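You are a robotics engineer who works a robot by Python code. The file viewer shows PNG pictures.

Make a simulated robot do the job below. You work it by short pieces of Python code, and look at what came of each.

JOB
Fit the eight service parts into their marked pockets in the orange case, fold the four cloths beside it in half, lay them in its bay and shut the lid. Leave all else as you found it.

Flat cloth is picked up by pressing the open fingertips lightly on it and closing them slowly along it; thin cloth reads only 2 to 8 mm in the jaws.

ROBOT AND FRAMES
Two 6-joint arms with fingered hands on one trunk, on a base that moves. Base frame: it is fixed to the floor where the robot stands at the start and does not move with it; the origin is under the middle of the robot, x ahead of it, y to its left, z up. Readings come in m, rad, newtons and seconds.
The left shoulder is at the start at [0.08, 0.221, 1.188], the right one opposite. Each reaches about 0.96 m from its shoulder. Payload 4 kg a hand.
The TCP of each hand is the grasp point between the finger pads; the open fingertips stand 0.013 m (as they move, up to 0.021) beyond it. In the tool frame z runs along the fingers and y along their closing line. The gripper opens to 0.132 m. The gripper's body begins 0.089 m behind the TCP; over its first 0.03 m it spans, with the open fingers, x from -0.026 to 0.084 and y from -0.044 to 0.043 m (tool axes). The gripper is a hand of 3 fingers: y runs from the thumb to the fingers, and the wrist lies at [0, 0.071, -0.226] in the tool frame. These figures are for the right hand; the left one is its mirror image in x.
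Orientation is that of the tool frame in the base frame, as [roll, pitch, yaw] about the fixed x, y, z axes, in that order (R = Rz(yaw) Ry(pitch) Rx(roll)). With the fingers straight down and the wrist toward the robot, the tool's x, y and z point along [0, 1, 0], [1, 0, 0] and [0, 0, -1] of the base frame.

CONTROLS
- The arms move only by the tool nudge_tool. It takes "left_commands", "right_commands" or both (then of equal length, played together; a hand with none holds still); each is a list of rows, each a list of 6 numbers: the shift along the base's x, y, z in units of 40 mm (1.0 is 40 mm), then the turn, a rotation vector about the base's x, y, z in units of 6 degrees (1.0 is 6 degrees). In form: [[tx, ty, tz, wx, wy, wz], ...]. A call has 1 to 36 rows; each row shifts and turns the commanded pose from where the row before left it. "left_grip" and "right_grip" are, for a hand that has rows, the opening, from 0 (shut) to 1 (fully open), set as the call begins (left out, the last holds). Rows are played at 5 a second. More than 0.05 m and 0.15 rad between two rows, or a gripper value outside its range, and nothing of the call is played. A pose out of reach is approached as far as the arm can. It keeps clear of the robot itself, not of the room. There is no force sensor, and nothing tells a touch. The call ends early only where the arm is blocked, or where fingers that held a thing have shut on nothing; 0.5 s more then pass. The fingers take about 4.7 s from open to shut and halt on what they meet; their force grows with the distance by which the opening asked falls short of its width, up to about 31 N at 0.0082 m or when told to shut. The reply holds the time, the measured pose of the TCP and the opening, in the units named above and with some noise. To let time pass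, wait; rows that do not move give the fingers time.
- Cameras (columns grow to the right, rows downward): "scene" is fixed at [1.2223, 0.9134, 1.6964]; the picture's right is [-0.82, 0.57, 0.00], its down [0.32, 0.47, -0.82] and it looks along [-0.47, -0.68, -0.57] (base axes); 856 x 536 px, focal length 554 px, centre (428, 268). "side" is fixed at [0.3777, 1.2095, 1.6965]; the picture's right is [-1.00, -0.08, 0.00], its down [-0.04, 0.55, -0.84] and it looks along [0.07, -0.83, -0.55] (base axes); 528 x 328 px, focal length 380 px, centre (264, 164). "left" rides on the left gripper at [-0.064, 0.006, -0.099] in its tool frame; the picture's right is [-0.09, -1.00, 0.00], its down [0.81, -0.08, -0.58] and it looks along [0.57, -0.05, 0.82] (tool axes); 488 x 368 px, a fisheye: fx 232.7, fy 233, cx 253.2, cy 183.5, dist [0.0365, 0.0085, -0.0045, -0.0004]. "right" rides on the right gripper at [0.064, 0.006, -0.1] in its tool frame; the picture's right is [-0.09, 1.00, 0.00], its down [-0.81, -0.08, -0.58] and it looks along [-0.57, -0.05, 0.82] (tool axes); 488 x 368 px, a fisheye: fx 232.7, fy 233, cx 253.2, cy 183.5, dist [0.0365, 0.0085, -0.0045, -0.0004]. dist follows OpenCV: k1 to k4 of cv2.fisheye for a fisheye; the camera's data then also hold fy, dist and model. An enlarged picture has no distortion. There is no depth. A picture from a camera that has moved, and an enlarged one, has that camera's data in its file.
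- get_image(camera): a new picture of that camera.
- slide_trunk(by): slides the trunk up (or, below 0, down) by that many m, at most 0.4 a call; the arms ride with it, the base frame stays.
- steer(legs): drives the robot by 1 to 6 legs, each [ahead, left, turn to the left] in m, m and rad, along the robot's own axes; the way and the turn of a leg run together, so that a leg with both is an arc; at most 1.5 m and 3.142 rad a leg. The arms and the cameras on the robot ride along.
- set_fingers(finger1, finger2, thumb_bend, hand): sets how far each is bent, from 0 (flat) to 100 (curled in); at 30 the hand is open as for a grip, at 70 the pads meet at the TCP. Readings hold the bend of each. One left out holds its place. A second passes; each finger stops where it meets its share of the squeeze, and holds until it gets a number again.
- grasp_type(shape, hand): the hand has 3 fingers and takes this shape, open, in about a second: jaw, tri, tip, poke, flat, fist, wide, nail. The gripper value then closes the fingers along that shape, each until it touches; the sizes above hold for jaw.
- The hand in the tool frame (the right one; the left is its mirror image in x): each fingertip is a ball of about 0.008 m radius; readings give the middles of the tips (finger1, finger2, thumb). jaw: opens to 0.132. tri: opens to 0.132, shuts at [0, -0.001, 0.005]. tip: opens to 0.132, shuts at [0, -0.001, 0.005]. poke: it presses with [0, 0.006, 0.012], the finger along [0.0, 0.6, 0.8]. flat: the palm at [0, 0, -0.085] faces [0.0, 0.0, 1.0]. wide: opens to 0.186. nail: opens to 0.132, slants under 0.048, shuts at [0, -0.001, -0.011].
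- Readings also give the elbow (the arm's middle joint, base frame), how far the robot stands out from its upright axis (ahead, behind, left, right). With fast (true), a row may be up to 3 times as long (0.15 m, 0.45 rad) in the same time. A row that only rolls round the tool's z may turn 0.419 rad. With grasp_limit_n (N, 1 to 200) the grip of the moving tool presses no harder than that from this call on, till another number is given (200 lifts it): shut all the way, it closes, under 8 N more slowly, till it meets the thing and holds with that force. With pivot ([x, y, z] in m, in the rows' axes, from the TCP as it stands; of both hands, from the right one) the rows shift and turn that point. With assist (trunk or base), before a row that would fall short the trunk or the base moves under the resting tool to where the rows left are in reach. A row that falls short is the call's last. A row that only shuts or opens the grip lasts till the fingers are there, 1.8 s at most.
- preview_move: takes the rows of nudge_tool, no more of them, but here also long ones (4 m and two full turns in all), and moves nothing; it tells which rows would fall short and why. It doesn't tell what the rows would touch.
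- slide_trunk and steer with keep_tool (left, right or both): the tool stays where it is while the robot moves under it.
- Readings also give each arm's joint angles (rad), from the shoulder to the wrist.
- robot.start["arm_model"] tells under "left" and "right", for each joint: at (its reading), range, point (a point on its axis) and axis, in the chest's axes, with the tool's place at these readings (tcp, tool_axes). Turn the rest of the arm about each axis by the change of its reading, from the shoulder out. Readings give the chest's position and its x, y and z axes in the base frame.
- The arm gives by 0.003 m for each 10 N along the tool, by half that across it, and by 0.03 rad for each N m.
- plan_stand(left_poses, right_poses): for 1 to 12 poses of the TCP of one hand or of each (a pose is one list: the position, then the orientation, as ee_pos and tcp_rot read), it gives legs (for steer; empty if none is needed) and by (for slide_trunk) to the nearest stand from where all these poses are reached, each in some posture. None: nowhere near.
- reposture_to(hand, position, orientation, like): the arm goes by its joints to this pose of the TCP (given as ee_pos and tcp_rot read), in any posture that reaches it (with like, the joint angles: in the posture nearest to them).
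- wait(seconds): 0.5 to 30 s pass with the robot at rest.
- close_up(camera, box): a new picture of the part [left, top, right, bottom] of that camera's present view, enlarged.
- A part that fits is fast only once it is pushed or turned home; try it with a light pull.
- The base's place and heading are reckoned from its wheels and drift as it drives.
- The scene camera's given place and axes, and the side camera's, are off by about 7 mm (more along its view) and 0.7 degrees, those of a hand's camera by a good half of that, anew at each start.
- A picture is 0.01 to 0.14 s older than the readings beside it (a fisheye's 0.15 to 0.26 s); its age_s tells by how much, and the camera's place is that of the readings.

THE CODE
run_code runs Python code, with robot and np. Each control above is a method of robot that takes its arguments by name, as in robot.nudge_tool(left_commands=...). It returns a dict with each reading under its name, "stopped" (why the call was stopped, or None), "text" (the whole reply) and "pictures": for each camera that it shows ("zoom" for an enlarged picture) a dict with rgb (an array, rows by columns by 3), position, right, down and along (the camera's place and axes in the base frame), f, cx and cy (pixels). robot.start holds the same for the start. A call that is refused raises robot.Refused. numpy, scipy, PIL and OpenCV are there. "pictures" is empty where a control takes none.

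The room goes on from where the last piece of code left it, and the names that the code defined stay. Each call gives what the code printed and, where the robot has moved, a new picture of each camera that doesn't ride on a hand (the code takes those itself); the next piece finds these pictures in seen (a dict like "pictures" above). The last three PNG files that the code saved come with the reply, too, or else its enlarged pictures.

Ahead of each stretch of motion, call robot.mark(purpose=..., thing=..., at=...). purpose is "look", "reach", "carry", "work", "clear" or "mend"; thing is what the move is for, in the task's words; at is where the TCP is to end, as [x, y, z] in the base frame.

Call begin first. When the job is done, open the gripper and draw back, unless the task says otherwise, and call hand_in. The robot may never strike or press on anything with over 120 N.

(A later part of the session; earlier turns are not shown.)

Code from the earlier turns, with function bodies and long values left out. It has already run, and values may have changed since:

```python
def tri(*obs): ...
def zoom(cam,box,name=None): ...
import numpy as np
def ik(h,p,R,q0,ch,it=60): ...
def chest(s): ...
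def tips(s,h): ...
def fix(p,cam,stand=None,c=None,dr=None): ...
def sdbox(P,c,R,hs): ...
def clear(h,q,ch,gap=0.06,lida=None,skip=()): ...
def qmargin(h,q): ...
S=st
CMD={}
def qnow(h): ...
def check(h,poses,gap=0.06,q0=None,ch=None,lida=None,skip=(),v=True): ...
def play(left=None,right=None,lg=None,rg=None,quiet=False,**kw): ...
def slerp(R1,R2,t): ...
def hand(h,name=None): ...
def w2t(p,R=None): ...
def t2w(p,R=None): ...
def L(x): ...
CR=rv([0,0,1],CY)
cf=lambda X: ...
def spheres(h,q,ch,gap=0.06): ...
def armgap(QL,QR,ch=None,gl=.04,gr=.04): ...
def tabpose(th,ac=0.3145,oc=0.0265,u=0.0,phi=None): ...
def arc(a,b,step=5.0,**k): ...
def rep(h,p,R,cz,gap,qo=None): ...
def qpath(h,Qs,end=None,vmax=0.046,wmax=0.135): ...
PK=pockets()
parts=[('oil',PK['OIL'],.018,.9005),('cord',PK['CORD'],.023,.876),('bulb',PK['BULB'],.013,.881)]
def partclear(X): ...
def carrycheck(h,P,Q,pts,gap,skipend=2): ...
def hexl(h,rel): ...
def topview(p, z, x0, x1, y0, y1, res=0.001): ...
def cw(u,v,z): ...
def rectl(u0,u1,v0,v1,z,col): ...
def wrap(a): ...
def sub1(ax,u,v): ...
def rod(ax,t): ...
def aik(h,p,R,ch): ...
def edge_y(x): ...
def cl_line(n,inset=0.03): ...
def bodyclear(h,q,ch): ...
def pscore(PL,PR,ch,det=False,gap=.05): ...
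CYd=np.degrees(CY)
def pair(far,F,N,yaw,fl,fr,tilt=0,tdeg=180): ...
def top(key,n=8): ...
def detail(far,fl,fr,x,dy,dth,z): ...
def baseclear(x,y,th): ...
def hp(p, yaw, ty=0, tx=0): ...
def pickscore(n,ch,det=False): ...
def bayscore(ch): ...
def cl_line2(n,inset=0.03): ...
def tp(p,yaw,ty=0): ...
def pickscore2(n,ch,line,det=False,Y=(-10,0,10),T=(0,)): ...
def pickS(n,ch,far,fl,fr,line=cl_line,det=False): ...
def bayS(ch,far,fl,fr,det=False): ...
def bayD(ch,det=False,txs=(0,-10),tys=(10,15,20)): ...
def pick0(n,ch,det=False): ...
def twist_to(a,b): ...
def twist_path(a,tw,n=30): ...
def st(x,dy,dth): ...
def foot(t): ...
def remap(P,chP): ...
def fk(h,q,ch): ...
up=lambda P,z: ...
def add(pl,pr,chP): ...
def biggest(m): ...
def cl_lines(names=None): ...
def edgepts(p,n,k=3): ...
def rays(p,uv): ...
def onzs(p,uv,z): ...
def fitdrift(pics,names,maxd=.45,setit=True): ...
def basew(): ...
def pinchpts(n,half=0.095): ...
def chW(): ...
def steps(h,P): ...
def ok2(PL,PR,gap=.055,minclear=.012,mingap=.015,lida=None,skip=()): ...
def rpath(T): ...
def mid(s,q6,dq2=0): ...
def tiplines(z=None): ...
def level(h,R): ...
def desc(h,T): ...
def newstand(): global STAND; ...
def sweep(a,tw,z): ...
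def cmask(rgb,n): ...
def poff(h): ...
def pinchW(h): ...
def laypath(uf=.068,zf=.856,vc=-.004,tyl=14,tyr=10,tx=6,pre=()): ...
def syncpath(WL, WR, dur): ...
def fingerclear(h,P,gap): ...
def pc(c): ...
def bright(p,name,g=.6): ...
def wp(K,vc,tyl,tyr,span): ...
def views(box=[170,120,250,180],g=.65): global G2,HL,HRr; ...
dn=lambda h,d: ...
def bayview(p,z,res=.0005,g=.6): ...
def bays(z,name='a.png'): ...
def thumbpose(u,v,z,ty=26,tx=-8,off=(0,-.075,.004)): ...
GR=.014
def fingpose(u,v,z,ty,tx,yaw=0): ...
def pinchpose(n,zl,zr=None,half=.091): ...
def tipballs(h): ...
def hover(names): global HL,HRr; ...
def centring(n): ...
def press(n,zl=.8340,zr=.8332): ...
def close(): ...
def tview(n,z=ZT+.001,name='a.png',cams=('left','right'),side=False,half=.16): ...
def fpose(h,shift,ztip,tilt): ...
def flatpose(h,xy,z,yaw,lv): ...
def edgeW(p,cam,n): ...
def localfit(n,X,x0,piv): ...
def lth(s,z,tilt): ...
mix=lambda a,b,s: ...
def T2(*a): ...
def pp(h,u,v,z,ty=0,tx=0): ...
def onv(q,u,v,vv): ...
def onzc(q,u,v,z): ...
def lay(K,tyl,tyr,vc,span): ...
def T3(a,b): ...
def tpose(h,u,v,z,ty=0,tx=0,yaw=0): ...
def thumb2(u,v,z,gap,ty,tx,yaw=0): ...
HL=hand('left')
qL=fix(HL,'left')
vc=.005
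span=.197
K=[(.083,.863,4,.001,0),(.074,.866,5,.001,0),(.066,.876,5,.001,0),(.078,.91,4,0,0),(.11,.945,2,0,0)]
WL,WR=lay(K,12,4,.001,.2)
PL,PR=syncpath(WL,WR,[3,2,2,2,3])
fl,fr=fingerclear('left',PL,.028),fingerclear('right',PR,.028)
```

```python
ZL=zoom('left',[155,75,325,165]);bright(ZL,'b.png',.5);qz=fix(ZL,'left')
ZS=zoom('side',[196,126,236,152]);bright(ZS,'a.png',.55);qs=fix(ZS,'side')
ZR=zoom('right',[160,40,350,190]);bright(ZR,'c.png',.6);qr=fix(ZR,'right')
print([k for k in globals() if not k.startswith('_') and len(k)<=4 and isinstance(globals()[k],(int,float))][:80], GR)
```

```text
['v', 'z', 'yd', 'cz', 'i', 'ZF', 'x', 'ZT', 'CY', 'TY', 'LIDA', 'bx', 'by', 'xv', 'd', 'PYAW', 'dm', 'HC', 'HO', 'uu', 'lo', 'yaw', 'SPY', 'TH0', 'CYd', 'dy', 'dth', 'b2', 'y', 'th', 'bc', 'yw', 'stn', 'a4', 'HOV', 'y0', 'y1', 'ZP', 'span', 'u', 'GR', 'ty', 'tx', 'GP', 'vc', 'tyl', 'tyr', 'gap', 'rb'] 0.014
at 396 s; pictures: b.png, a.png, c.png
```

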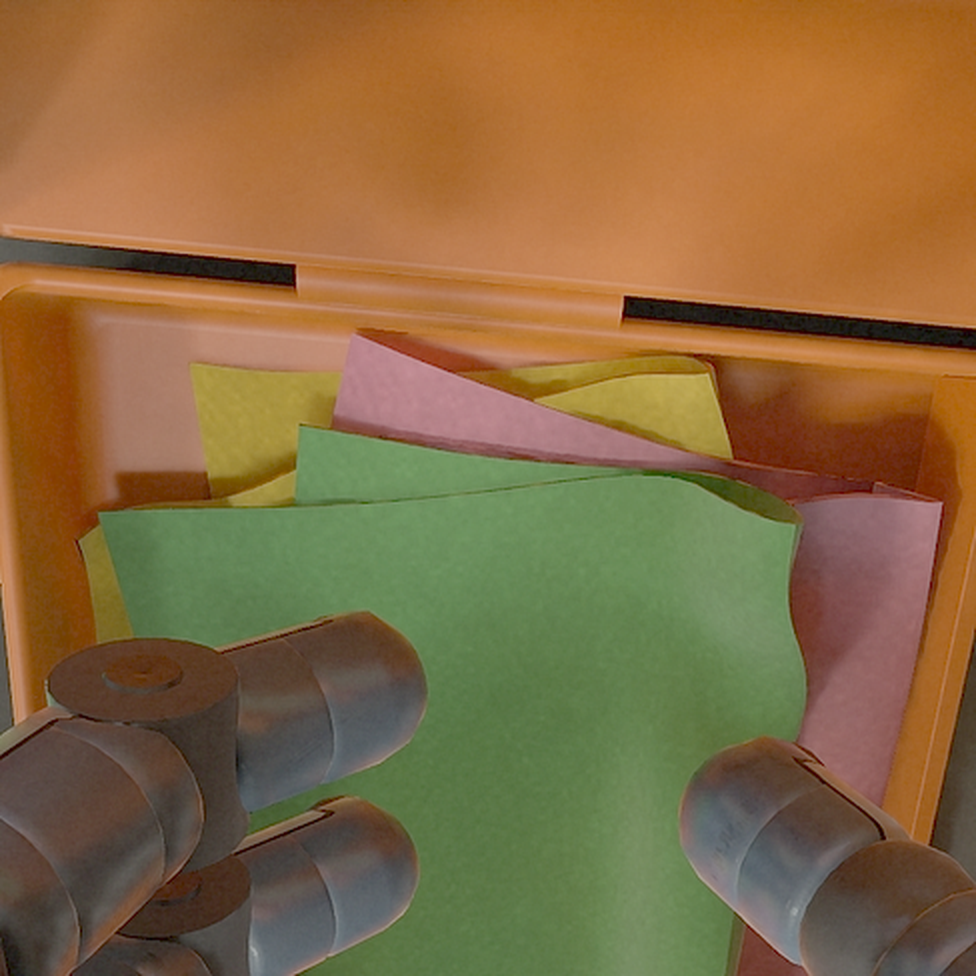

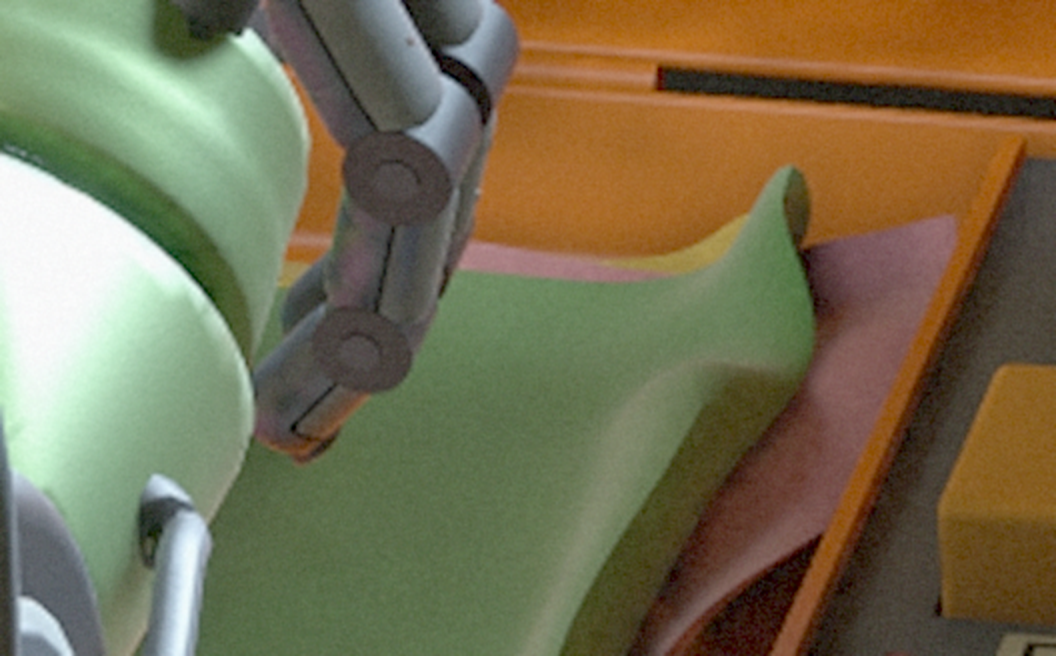

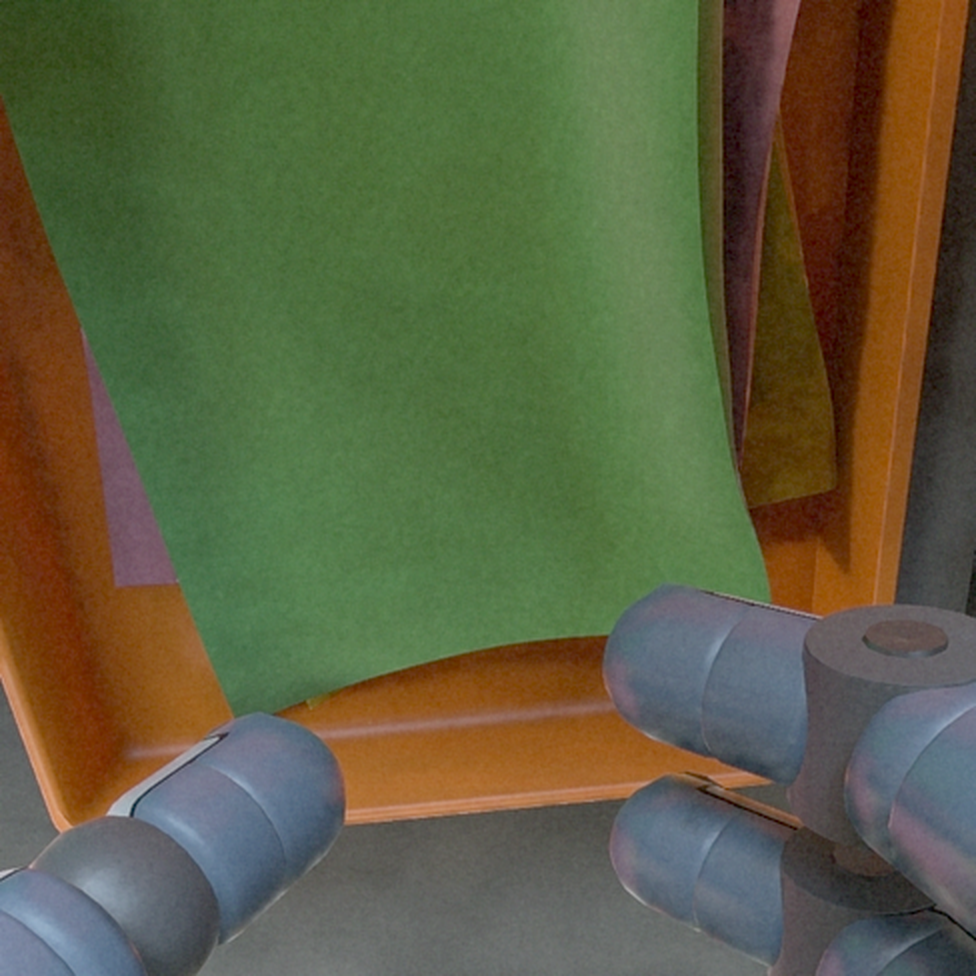

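```python
for nm,(a,b) in dict(low=(300,425),up=(100,513),x1=(297,503),x2=(400,442),x3=(400,497)).items(): print(nm,onzc(qz,a/2,b/2,.837))
import time;t0=time.time();ik('right',*CMD['right'],qnow('right'),chest(S));print(time.time()-t0)
```

```text
low [ 0.152 -0.127  0.837]
up [ 0.188 -0.109  0.837]
x1 [ 0.152 -0.113  0.837]
x2 [ 0.134 -0.126  0.837]
x3 [ 0.133 -0.116  0.837]
0.0010209083557128906
at 396 s; pictures: none, as the robot has not moved
```

```python
def tipoff(tip,gap):
    g=gap/2+.008
    return np.array({'f1':[.012,g,.005],'f2':[-.012,g,.005],'th':[0,-g-.001,.004]}[tip])
def tippose(h,tip,gap,u,v,z,ty,tx,yaw):
    o=tipoff(tip,gap)*([-1,1,1] if h=='left' else 1)
    X,R=hp(cw(u,v,z),CYd+yaw+(180 if h=='right' else 0),ty,tx);return w2t(X-R@o,R)
ch=chest(S);chw=chW()
def score(h,P,gap,tip):
    q=qnow(h);Q=[];c=9
    for p,R in P:
        q,e=ik(h,p,R,q,ch,60)
        if e>1e-3 or qmargin(h,q)[0]<.1: return None
        Q.append(q);c=min(c,min(d for d,_ in clear(h,q,chw,gap).values()))
        C,r,nm=spheres(h,q,chw,gap);k=[j for j,n in enumerate(nm) if n in('tip','fing')];it={'f1':9,'f2':5,'th':13}[tip] if h=='right' else 13
        L_=np.array([cf(x) for x in C[k]]);rr=r[k]
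        for j,x,r_ in zip(k,L_,rr):
            if j==it: continue
            if .02<x[0]<.2 and abs(x[1])<.15:
                top=np.interp(x[0],[.03,.06,.075,.095],[.858,.868,.862,.838]);c=min(c,x[2]-r_-top+.004)
        D=np.minimum.reduce([sdbox(C[k],cw(.028,0,.843),CR,np.array([.002,.146,.018])),sdbox(C[k],cw(.192,0,.843),CR,np.array([.002,.146,.018])),sdbox(C[k],cw(0,-.144,.843),CR,np.array([.194,.002,.018])),np.array([pc(x) for x in C[k]])])-rr
        c=min(c,D.min())
    return Q,c
LC=[]
for ty in(18,22,26,30):
  for tx in(-12,-8,-4):
    for yaw in(-30,-15,0,15):
        P=[tippose('left','th',.132,.146,-.1205,.837,ty,tx,yaw)];s=score('left',P,.132,'th')
        if s and s[1]>.007: LC.append((ty,tx,yaw,s[0],s[1]))
print(len(LC),[(a,b,c,round(e,3)) for a,b,c,_,e in LC])
RC=[]
for tip in('f1','f2','th'):
  for gap in(.014,.05,.09,.132):
    for yaw in(-90,-70,-50,-30,0,30,50,70,90):
      for ty in(-20,-10,0,10,20,30):
        for tx in(-30,-20,-10,0,10,20):
            P=[tippose('right',tip,gap,u,v,.838,ty,tx,yaw) for u,v in((.122,-.102),(.094,-.108))]
            R=t2w(*P[0])[1];zz={t:(R@tipoff(t,gap))[2] for t in('f1','f2','th')}
            if min(zz[t]-zz[tip] for t in zz if t!=tip)<.004: continue
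            s=score('right',P,gap,tip)
            if s and s[1]>.004: RC.append((tip,gap,yaw,ty,tx,s[0],s[1]))
print(len(RC))
```

```text
27 [(18, -12, 15, np.float64(0.012)), (18, -8, 15, np.float64(0.011)), (18, -4, 0, np.float64(0.011)), (18, -4, 15, np.float64(0.011)), (22, -12, 0, np.float64(0.012)), (22, -12, 15, np.float64(0.011)), (22, -8, 0, np.float64(0.011)), (22, -8, 15, np.float64(0.011)), (22, -4, 0, np.float64(0.011)), (22, -4, 15, np.float64(0.01)), (26, -12, -30, np.float64(0.01)), (26, -12, 0, np.float64(0.011)), (26, -12, 15, np.float64(0.01)), (26, -8, 0, np.float64(0.011)), (26, -8, 15, np.float64(0.01)), (26, -4, 0, np.float64(0.011)), (26, -4, 15, np.float64(0.01)), (30, -12, -30, np.float64(0.01)), (30, -12, -15, np.float64(0.012)), (30, -12, 0, np.float64(0.011)), (30, -12, 15, np.float64(0.01)), (30, -8, -15, np.float64(0.011)), (30, -8, 0, np.float64(0.01)), (30, -8, 15, np.float64(0.009)), (30, -4, -15, np.float64(0.011)), (30, -4, 0, np.float64(0.01)), (30, -4, 15, np.float64(0.009))]
33
at 396 s; pictures: none, as the robot has not moved
```

```python
res=[]
for l in LC:
    for r_ in RC:
        g=armgap(l[3],r_[5],ch,.132,r_[1]);res.append((g[0],g[1:3],l[:3],r_[:5],round(r_[6],3),round(float(np.abs(r_[5][0]-qnow('right')).max()),2)))
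res.sort(key=lambda x:-x[0]);seen_=set()
for x in res:
    if x[3] in seen_: continue
    seen_.add(x[3]);print(x)
```

```text
(0.016, ('tip', 'tip'), (18, -12, 15), ('th', 0.132, 0, 30, 10), np.float64(0.005), 0.66)
(0.016, ('tip', 'tip'), (18, -8, 15), ('th', 0.132, 0, 10, 10), np.float64(0.007), 0.84)
(0.016, ('tip', 'tip'), (18, -8, 15), ('th', 0.132, 0, 20, 10), np.float64(0.006), 0.7)
(0.016, ('tip', 'tip'), (18, -4, 0), ('th', 0.132, -70, -20, 0), np.float64(0.01), 1.09)
(0.016, ('tip', 'tip'), (18, -4, 0), ('th', 0.132, 0, 0, 10), np.float64(0.007), 1.05)
(0.016, ('tip', 'tip'), (18, -4, 0), ('th', 0.132, 0, 20, 20), np.float64(0.011), 0.63)
(0.016, ('tip', 'tip'), (18, -4, 0), ('th', 0.132, 0, 30, 20), np.float64(0.009), 0.72)
(0.016, ('tip', 'tip'), (18, -4, 0), ('th', 0.132, 30, 30, 10), np.float64(0.008), 0.83)
(0.015, ('fing', 'fing'), (18, -4, 0), ('th', 0.132, -50, -20, 10), np.float64(0.006), 0.87)
(0.015, ('fing', 'fing'), (18, -4, 0), ('th', 0.132, 30, 30, 20), np.float64(0.012), 0.69)
(0.013, ('fing', 'fing'), (18, -4, 0), ('th', 0.132, 0, 10, 20), np.float64(0.012), 0.78)
(0.013, ('fing', 'fing'), (26, -4, 15), ('th', 0.132, 0, 0, 20), np.float64(0.012), 0.99)
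(0.012, ('fing', 'fing'), (22, -4, 0), ('th', 0.09, 50, 30, 10), np.float64(0.009), 1.02)
(0.012, ('fing', 'fing'), (26, -4, 0), ('th', 0.132, -30, -20, 20), np.float64(0.007), 1.1)
(0.012, ('fing', 'fing'), (30, -4, 15), ('th', 0.132, -30, -10, 20), np.float64(0.009), 0.85)
(0.011, ('fing', 'fing'), (18, -4, 0), ('th', 0.132, 30, 20, 20), np.float64(0.013), 0.88)
(0.011, ('fing', 'fing'), (26, -4, 15), ('th', 0.132, -70, -20, 10), np.float64(0.014), 1.1)
(0.01, ('fing', 'fing'), (30, -4, 15), ('th', 0.132, -50, -20, 20), np.float64(0.015), 0.88)
(0.008, ('fing', 'fing'), (18, -4, 0), ('th', 0.09, -50, -20, 10), np.float64(0.005), 0.98)
(0.008, ('fing', 'fing'), (26, -4, 15), ('th', 0.09, -70, -20, 10), np.float64(0.009), 1.11)
(0.007, ('fing', 'fing'), (30, -4, 15), ('th', 0.132, -50, -10, 20), np.float64(0.005), 0.71)
(0.005, ('fing', 'fing'), (22, -4, 15), ('th', 0.09, -30, -20, 20), np.float64(0.005), 1.2)
(0.005, ('fing', 'fing'), (26, -4, 15), ('th', 0.09, -50, -20, 20), np.float64(0.011), 0.99)
(0.004, ('palm', 'palm'), (18, -4, 0), ('th', 0.09, 30, 30, 20), np.float64(0.01), 0.71)
(0.004, ('fing', 'fing'), (30, -4, 15), ('th', 0.09, -30, -10, 20), np.float64(0.008), 0.92)
(0.002, ('fing', 'fing'), (18, -4, 0), ('th', 0.09, 30, 20, 20), np.float64(0.008), 0.87)
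(-0.001, ('fing', 'fing'), (30, -4, 15), ('th', 0.09, 0, 0, 20), np.float64(0.006), 1.02)
(-0.002, ('palm', 'palm'), (30, -4, 15), ('th', 0.132, -70, -20, 20), np.float64(0.014), 1.11)
(-0.003, ('palm', 'palm'), (30, -4, 15), ('th', 0.09, -70, -20, 20), np.float64(0.011), 1.12)
(-0.003, ('fing', 'fing'), (30, -4, 15), ('th', 0.09, 50, 30, 20), np.float64(0.01), 0.86)
(-0.011, ('palm', 'palm'), (18, -4, 0), ('th', 0.132, -70, -10, 20), np.float64(0.005), 1.14)
(-0.04, ('palm', 'palm'), (18, -4, 0), ('f2', 0.132, 0, 30, -10), np.float64(0.005), 0.74)
(-0.049, ('palm', 'cam'), (26, -12, -30), ('f2', 0.132, 0, 30, 0), np.float64(0.005), 0.8)
at 396 s; pictures: none, as the robot has not moved
```

```python
LP=lambda u,v,z:tippose('left','th',.132,u,v,z,20,-5,0)
RP=lambda u,v,z:tippose('right','th',.132,u,v,z,20,23,0)
TLp=LP(.146,-.1205,.837);TRp=RP(.12,-.101,.838)
WL=[CMD['left'],(LP(.14,-.11,.93)[0],slerp(CMD['left'][1],TLp[1],.6)),LP(.147,-.118,.89),LP(.146,-.1205,.851)]
WR=[CMD['right'],(RP(.13,.03,.94)[0],slerp(CMD['right'][1],TRp[1],.5)),RP(.118,-.075,.905),RP(.118,-.101,.86)]
PL,PR=syncpath(WL,WR,[7,7,5])
ok2(PL,PR,gap=.132,mingap=.008,minclear=.008)
print(fingerclear('left',PL+[TLp],.132),fingerclear('right',PR+[TRp,RP(.09,-.107,.838)],.132))
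print(armgap(check('left',[PL[-1],TLp,TLp],gap=.132),check('right',[PR[-1],TRp,RP(.09,-.107,.838)],gap=.132),ch,.132,.132))
for P in (TRp,RP(.09,-.107,.838)):
    X,R=t2w(*P);print([np.round(cf(X+R@tipoff(t,.132)),3) for t in('f1','f2')],[round(pc(X+R@tipoff(t,.132)),3) for t in('f1','f2')])
```

```text
left 19 rows; ik err 0.0001; max dq 0.05; margin 0.71 j6 @5 {'lid': (0.015, 'cam', 18)} end q [-0.35  0.28  0.    1.33  0.44 -1.05  1.85]
right 19 rows; ik err 0.0000; max dq 0.06; margin 0.16 j6 @0 {'lid': (0.042, 'tip', 18)} end q [-0.16  0.21  0.    1.52  0.29 -1.39  1.53]
arm gap (0.017, 'fing', 'fing', 18) body 0.100 steps [0.022 0.016] [0.019 0.033]
(0.0135, 'back', 18) (0.0228, 'parts', 20)
left 3 rows; ik err 0.0000; max dq 0.23; margin 0.95 j6 @0 {'case': (0.048, 'palm', 1), 'lid': (0.013, 'cam', 1)} end q [-0.35  0.28  0.    1.28  0.45 -1.02  1.83]
right 3 rows; ik err 0.0000; max dq 0.55; margin 0.62 j6 @0 {'lid': (0.041, 'fing', 2)} end q [-0.1   0.23  0.    1.43  0.32 -1.34  1.45]
(0.014, 'fing', 'fing', 1)
[array([-0.018, -0.093,  0.896]), array([-0.018, -0.07 ,  0.888])] [np.float64(0.057), np.float64(0.037)]
[array([-0.048, -0.099,  0.896]), array([-0.048, -0.076,  0.888])] [np.float64(0.031), np.float64(0.031)]
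at 396 s; pictures: scene, side
```

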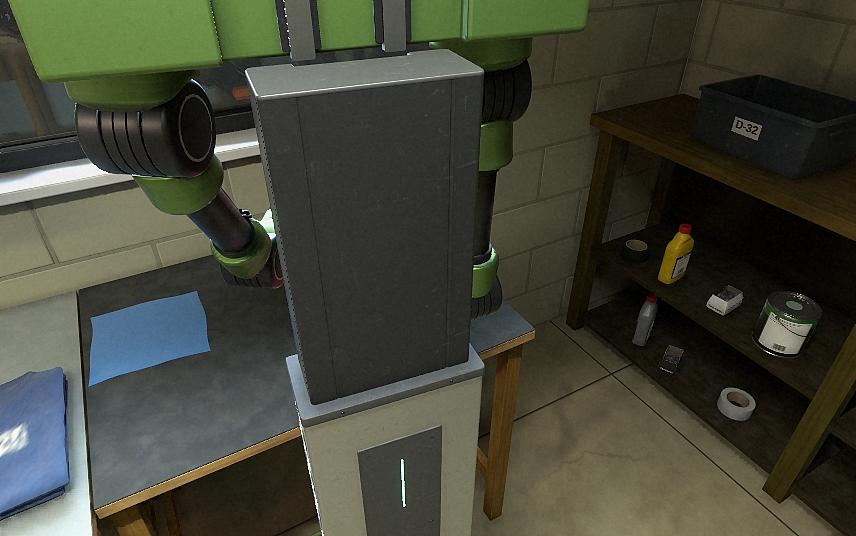

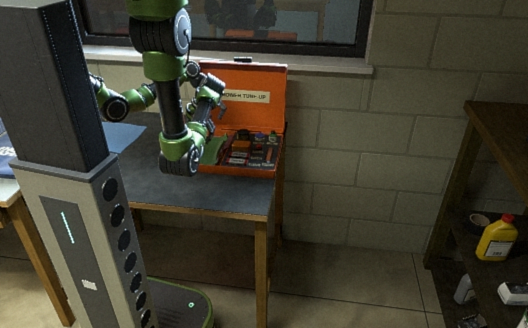

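```python
ZS=zoom('side',[222,124,262,148]);bright(ZS,'a.png',.55);qs=fix(ZS,'side')
ZL=zoom('left',[325,100,445,200]);bright(ZL,'b.png',.5);qz2=fix(ZL,'left')
```

```text
at 396 s; pictures: a.png, b.png
```

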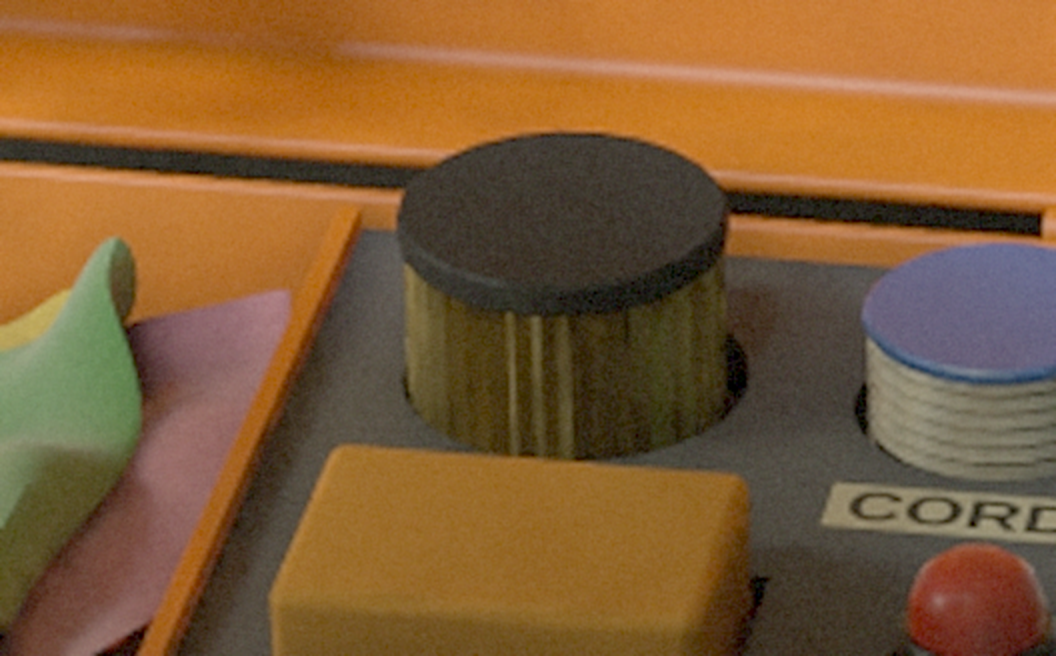

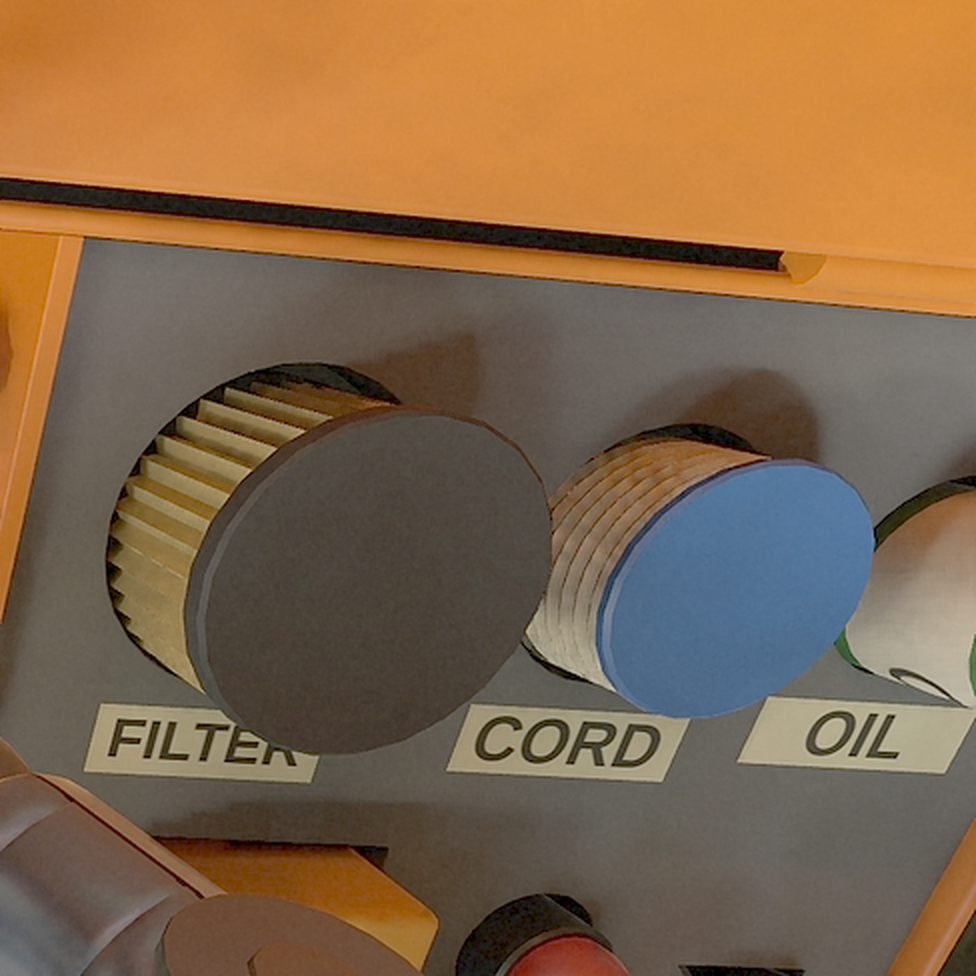

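```python
print([(n,np.round(cf(np.r_[c[:2],0])[:2],3),r,zt) for n,c,r,zt in parts]);print({k:np.round(cf(v),3) for k,v in PK.items()})
x,e=tri((qz2,378/2,580/2),(qs,563/2,210/2));print('filter top',np.round(cf(x),4),e)
x,e=tri((qz2,742/2,588/2),(qs,1005/2,305/2));print('cord top',np.round(cf(x),4),e)
x,e=tri((qz2,350/2,850/2),(qs,745/2,480/2));print('foam',np.round(cf(x),4),e)
```

```text
[('oil', array([-0.154, -0.097]), 0.018, 0.9005), ('cord', array([-0.094, -0.098]), 0.023, 0.876), ('bulb', array([-0.104, -0.013]), 0.013, 0.881)]
{'FOAM': array([-0.029, -0.01 ,  0.855]), 'PLUG1': array([-0.034,  0.061,  0.855]), 'PLUG2': array([-0.034,  0.112,  0.855]), 'SPAN': array([-0.155,  0.04 ,  0.855]), 'FILTER': array([-0.021, -0.098,  0.855]), 'CORD': array([-0.094, -0.098,  0.855]), 'OIL': array([-0.154, -0.097,  0.855]), 'BULB': array([-0.104, -0.013,  0.855])}
filter top [-0.0196 -0.0997  0.8854] [0.0006789507128750935, 0.0006789507128752689]
cord top [-0.0944 -0.0997  0.8728] [0.0013764578200840623, 0.0013764578200840983]
foam [-0.0549 -0.0433  0.8644] [0.007185173412865528, 0.007185173412865598]
at 396 s; pictures: none, as the robot has not moved
```

```python
parts.append(('filter',cw(-.02,-.099,.855),.028,.886))
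res=[]
QLp=[ik('left',*TLp,qnow('left'),ch,60)[0]]
for yaw in(-50,-35,-20,0,20,35):
  for ty in(-10,0,10,20,30):
    for tx in(10,15,20,25,30,35):
        P=[tippose('right','th',.132,u,v,.838,ty,tx,yaw) for u,v in((.12,-.101),(.105,-.104),(.09,-.107))]
        s=score('right',P,.132,'th')
        if s and s[1]>.008:
            g=armgap(QLp,s[0],ch,.132,.132)
            if g[0]>.009: res.append((yaw,ty,tx,round(float(s[1]),3),g[:3],round(float(np.abs(s[0][0]-qnow('right')).max()),2),round(float(qmargin('right',s[0][0])[0]),2)))
for x in res: print(x)
```

```text
(0, 30, 30, 0.009, (0.014, 'fing', 'fing'), 0.75, 0.89)
(20, 30, 25, 0.008, (0.013, 'fing', 'fing'), 0.62, 0.64)
(35, 20, 20, 0.009, (0.01, 'fing', 'fing'), 0.92, 0.37)
(35, 30, 20, 0.008, (0.014, 'fing', 'fing'), 0.72, 0.49)
at 396 s; pictures: none, as the robot has not moved
```

```python
LP=lambda u,v,z:tippose('left','th',.132,u,v,z,22,-3,0)
for ty,tx in((30,30),(30,33),(27,33),(33,33)):
    RP=lambda u,v,z:tippose('right','th',.132,u,v,z,ty,tx,0)
    TLp=LP(.146,-.1205,.837);TRp=RP(.118,-.101,.838);TRe=RP(.088,-.107,.838)
    print('---',ty,tx,fingerclear('right',[TRp,RP(.103,-.104,.838),TRe],.132),fingerclear('left',[TLp],.132))
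    print(armgap(check('left',[TLp,TLp],gap=.132),check('right',[TRp,TRe],gap=.132),ch,.132,.132))
    X,R=t2w(*TRe);print([np.round(cf(X+R@tipoff(t,.132)),3) for t in('f1','f2')])
X,R=t2w(*TLp);print([np.round(cf(X+R@tipoff(t,.132)),3) for t in('f1','f2')])
```

```text
--- 30 30 (0.0097, 'parts', 1) (0.0135, 'back', 0)
left 2 rows; ik err 0.0000; max dq 0.31; margin 1.03 j6 @0 {'case': (0.046, 'palm', 1), 'lid': (0.018, 'cam', 0)} end q [-0.34  0.26  0.    1.29  0.49 -0.98  1.77]
right 2 rows; ik err 0.0000; max dq 0.75; margin 0.88 j6 @1 {'case': (0.052, 'palm', 0), 'lid': (0.044, 'tip', 1)} end q [-0.17  0.11  0.    1.54  0.18 -1.13  1.52]
(0.016, 'fing', 'fing', 0)
[array([-0.042, -0.081,  0.908]), array([-0.042, -0.06 ,  0.896])]
--- 30 33 (0.0155, 'parts', 1) (0.0135, 'back', 0)
left 2 rows; ik err 0.0000; max dq 0.31; margin 1.03 j6 @0 {'case': (0.046, 'palm', 1), 'lid': (0.018, 'cam', 0)} end q [-0.34  0.26  0.    1.29  0.49 -0.98  1.77]
right 2 rows; ik err 0.0000; max dq 0.75; margin 0.89 j6 @1 {'case': (0.052, 'palm', 0), 'lid': (0.044, 'tip', 1)} end q [-0.21  0.11  0.    1.54  0.1  -1.12  1.58]
(0.013, 'palm', 'palm', 0)
[array([-0.038, -0.077,  0.914]), array([-0.038, -0.056,  0.902])]
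--- 27 33 (0.015, 'parts', 1) (0.0135, 'back', 0)
left 2 rows; ik err 0.0000; max dq 0.31; margin 1.03 j6 @0 {'case': (0.046, 'palm', 1), 'lid': (0.018, 'cam', 0)} end q [-0.34  0.26  0.    1.29  0.49 -0.98  1.77]
right 2 rows; ik err 0.0000; max dq 0.68; margin 0.82 j6 @1 {'case': (0.056, 'palm', 1), 'lid': (0.044, 'tip', 1)} end q [-0.2   0.14  0.    1.52  0.1  -1.18  1.59]
(0.011, 'palm', 'palm', 0)
[array([-0.038, -0.081,  0.915]), array([-0.038, -0.06 ,  0.904])]
--- 33 33 (0.0165, 'parts', 1) (0.0135, 'back', 0)
left 2 rows; ik err 0.0000; max dq 0.31; margin 1.03 j6 @0 {'case': (0.046, 'palm', 1), 'lid': (0.018, 'cam', 0)} end q [-0.34  0.26  0.    1.29  0.49 -0.98  1.77]
right 2 rows; ik err 0.0000; max dq 0.81; margin 0.95 j6 @1 {'case': (0.048, 'palm', 0), 'lid': (0.044, 'tip', 1)} end q [-0.21  0.07  0.    1.56  0.1  -1.05  1.57]
(0.015, 'fing', 'fing', 0)
[array([-0.038, -0.073,  0.912]), array([-0.038, -0.053,  0.899])]
[array([ 0.295, -0.107,  0.839]), array([ 0.295, -0.129,  0.848])]
at 396 s; pictures: none, as the robot has not moved
```

```python
RP=lambda u,v,z:tippose('right','th',.132,u,v,z,32,32.5,0)
TLp=LP(.146,-.1205,.837);TRp=RP(.117,-.101,.838)
WL=[CMD['left'],(LP(.145,-.11,.93)[0],slerp(CMD['left'][1],TLp[1],.6)),LP(.148,-.118,.885),LP(.146,-.1205,.849)]
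WR=[CMD['right'],(RP(.125,.03,.925)[0],slerp(CMD['right'][1],TRp[1],.5)),RP(.114,-.075,.895),RP(.116,-.101,.858)]
PL,PR=syncpath(WL,WR,[7,7,5])
ok2(PL,PR,gap=.132,mingap=.008,minclear=.008)
fl,fr=fingerclear('left',PL,.132),fingerclear('right',PR,.132);print(fl,fr);assert min(fl[0],fr[0])>.008
robot.mark(purpose='mend',thing='green cloth',at=L(TRp[0]))
play(PL,PR,lg=1,rg=1,grasp_limit_n=200)
for h in('left','right'): print([np.round(cf(t2w(t)),4) for t in tips(S,h)])
HL=hand('left');HRr=hand('right')
zl=zoom('left',[290,90,470,250]);bright(zl,'a.png',.5);zr=zoom('right',[20,80,220,250]);bright(zr,'b.png',.55);bays(.837,'c.png')
```

```text
left 19 rows; ik err 0.0001; max dq 0.05; margin 0.73 j6 @5 {'case': (0.057, 'palm', 18), 'lid': (0.02, 'cam', 18)} end q [-0.34  0.25  0.    1.33  0.48 -1.01  1.79]
right 19 rows; ik err 0.0000; max dq 0.07; margin 0.17 j6 @0 {'lid': (0.042, 'tip', 18)} end q [-0.27  0.08  0.    1.62  0.07 -1.13  1.65]
arm gap (0.016, 'fing', 'fing', 18) body 0.094 steps [0.024 0.017] [0.019 0.051]
(0.0135, 'back', 18) (0.0322, 'parts', 18)
t 400.6 left [ 0.8279 -0.296   0.857 ] err mm [1.8 1.  0.7] deg [0.23 0.07 0.13] gap 0.1316 q [-0.344  0.243  0.     1.358  0.478 -1.018  1.801] chest z 1.4536
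t 400.6 right [ 0.6648 -0.244   0.8942] err mm [ 0.4 -0.9 -0.8] deg [-0.   -0.32 -0.17] gap 0.1318 q [-0.271  0.07   0.     1.632  0.073 -1.133  1.649] chest z 1.4536
[array([ 0.2965, -0.1275,  0.8603]), array([ 0.2964, -0.1052,  0.8513]), array([ 0.1467, -0.1196,  0.8505])]
[array([-0.0096, -0.0696,  0.9299]), array([-0.0094, -0.0494,  0.9173]), array([ 0.1188, -0.1021,  0.8579])]
at 401 s; pictures: scene, side, a.png, b.png, c.png
```

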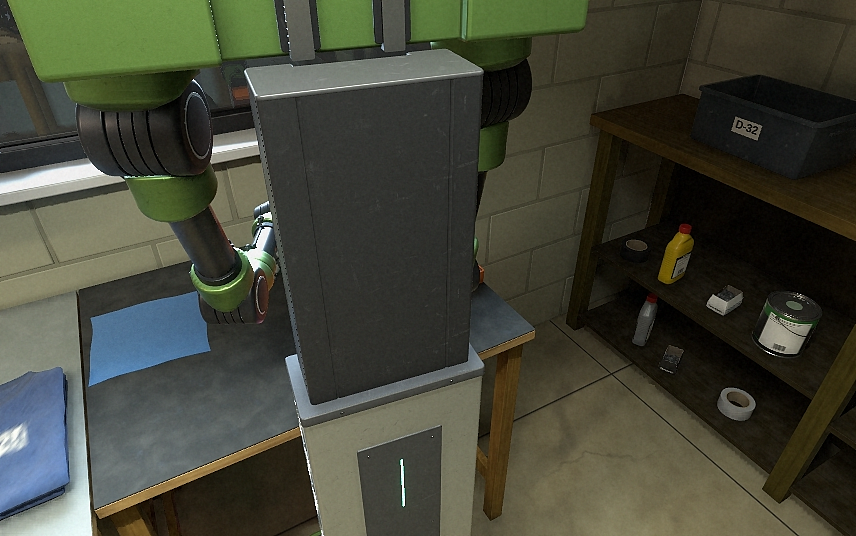

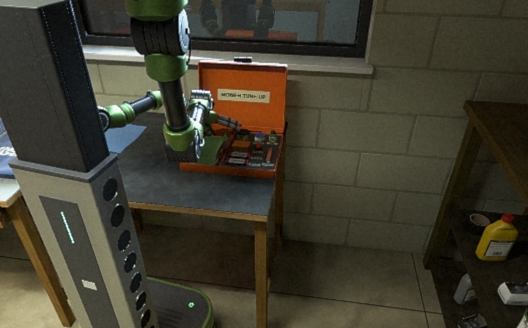

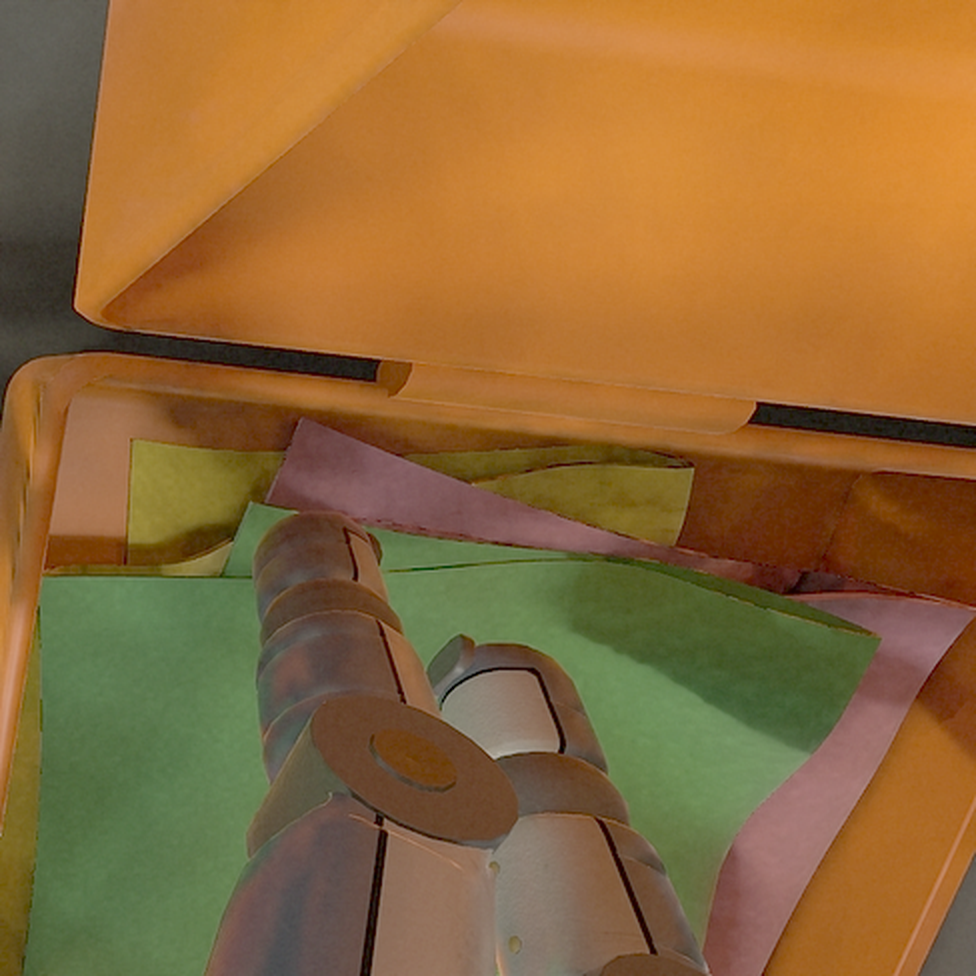

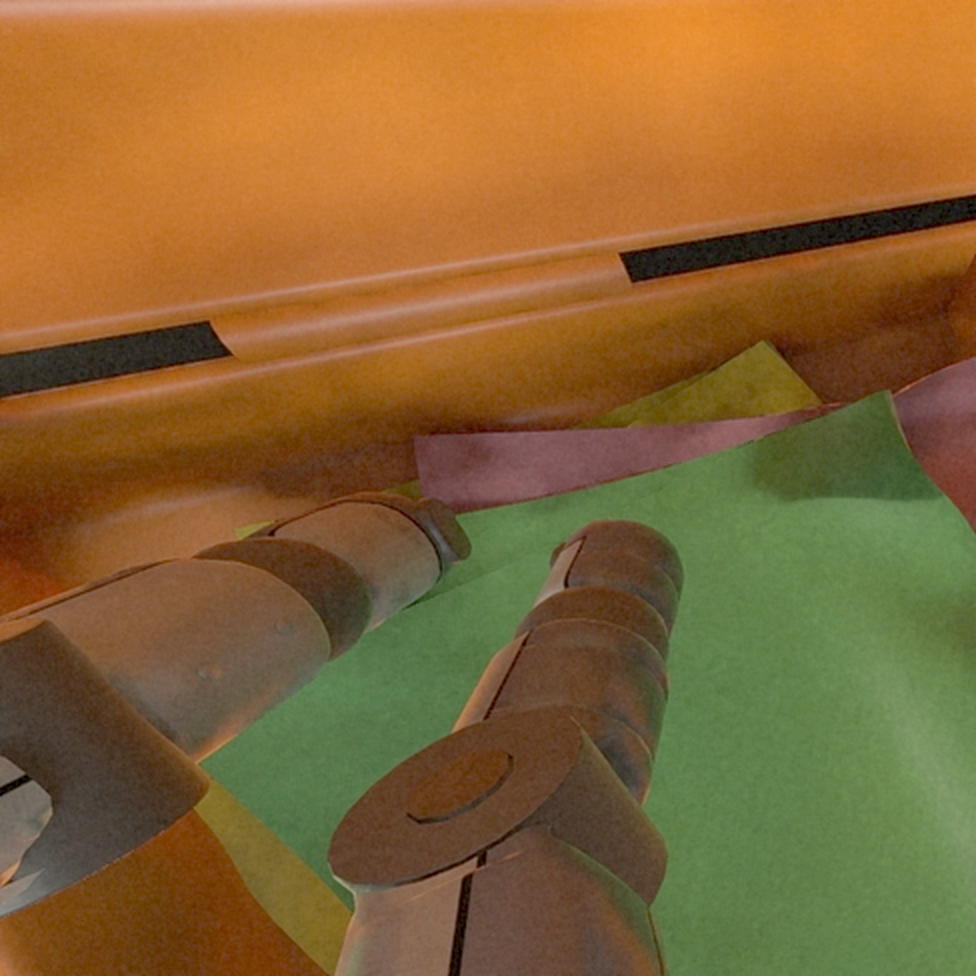

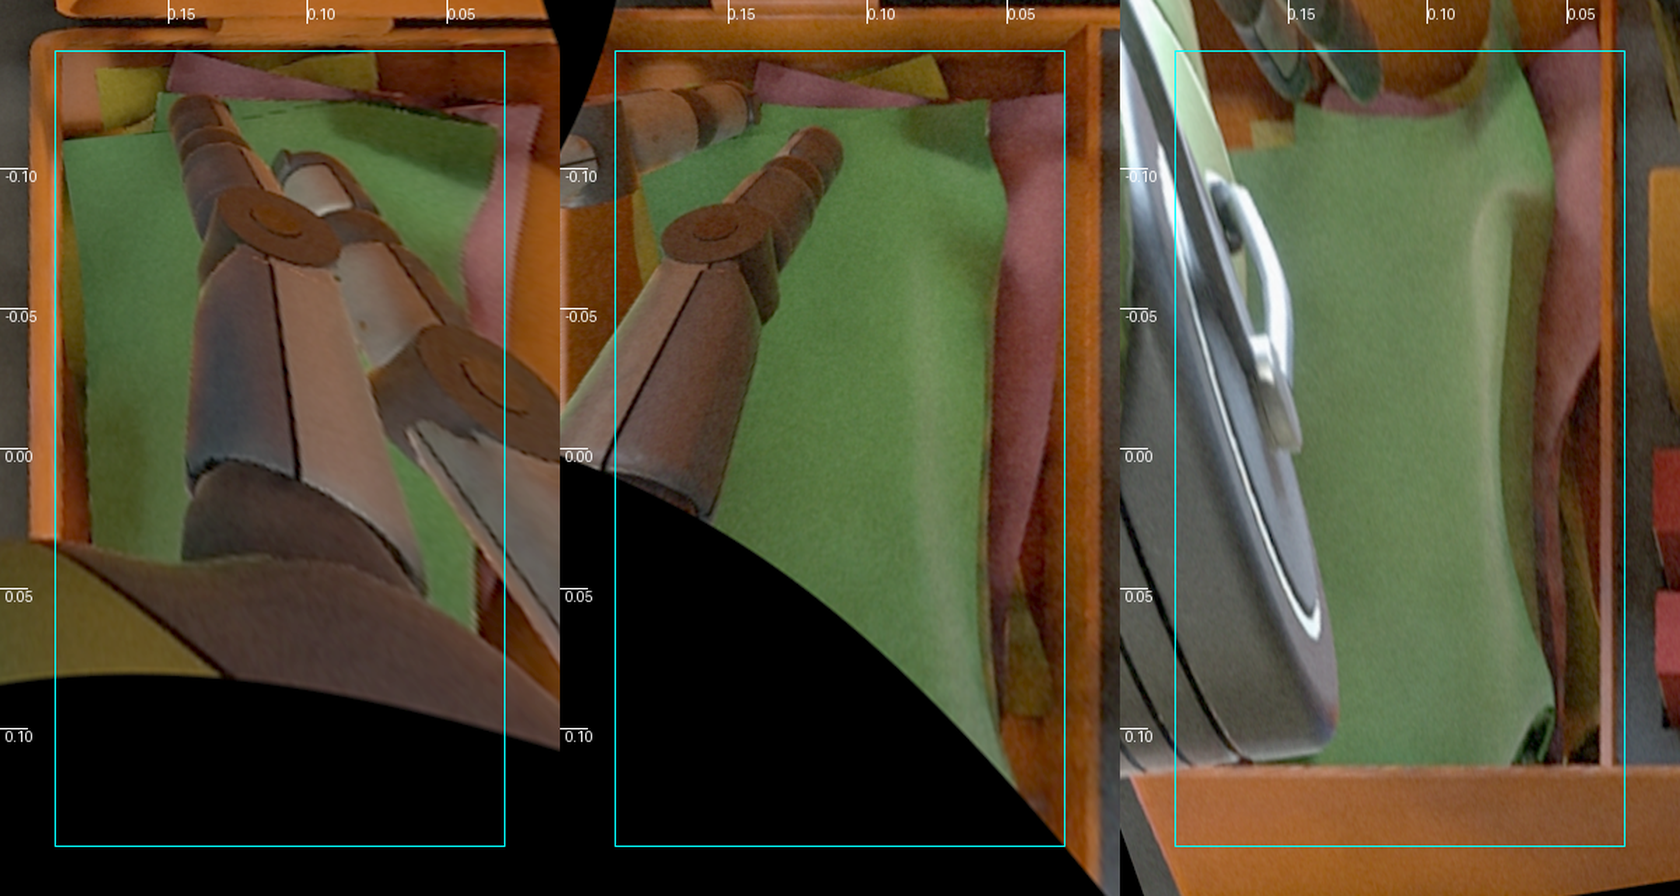

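```python
PL=[LP(.1452,-.1222,z) for z in(.843,.838,.8355,.8352,.8352,.8352,.8352,.8352,.8352)]
PR=[RP(u,v,z) for u,v,z in((.116,-.102,.851),(.116,-.103,.845),(.116,-.103,.84),(.116,-.103,.8372),(.116,-.103,.8372),(.113,-.1035,.8372),(.109,-.104,.8372),(.105,-.105,.8372),(.104,-.105,.8372))]
ok2(PL,PR,gap=.132,mingap=.008,minclear=.008)
robot.mark(purpose='mend',thing='green cloth',at=L(PR[-1][0]))
play(PL,PR)
for h in('left','right'): print(np.round(cf(t2w(tips(S,h)[2])),4),S[h+'_fingertips'][2])
zl=zoom('left',[290,90,470,250]);bright(zl,'a.png',.5);zr=zoom('right',[20,80,220,250]);bright(zr,'b.png',.55);bays(.837,'c.png')
```

```text
left 9 rows; ik err 0.0001; max dq 0.05; margin 1.02 j6 @0 {'case': (0.044, 'palm', 8), 'lid': (0.016, 'cam', 2)} end q [-0.35  0.26  0.    1.28  0.49 -0.97  1.77]
right 9 rows; ik err 0.0001; max dq 0.03; margin 0.90 j6 @0 {'case': (0.049, 'palm', 8), 'lid': (0.043, 'tip', 0)} end q [-0.24  0.08  0.    1.55  0.09 -1.07  1.61]
arm gap (0.015, 'fing', 'fing', 2) body 0.125 steps [0.006 0.   ] [0.007 0.   ]
t 402.7 left [ 0.8266 -0.297   0.8434] err mm [1.4 1.6 0.9] deg [0.26 0.34 0.14] gap 0.1316 q [-0.344  0.251  0.     1.306  0.496 -0.976  1.777] chest z 1.4536
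t 402.7 right [ 0.6534 -0.2472  0.874 ] err mm [ 1.3 -1.2 -0.2] deg [-0.1  -0.75  0.05] gap 0.1309 q [-0.237  0.079  0.     1.564  0.105 -1.073  1.606] chest z 1.4536
[ 0.1454 -0.1208  0.8373] [-0.0004, -0.076, 0.0033]
[ 0.1076 -0.1062  0.8384] [0.0005, -0.0762, 0.0028]
at 403 s; pictures: scene, side, a.png, b.png, c.png
```

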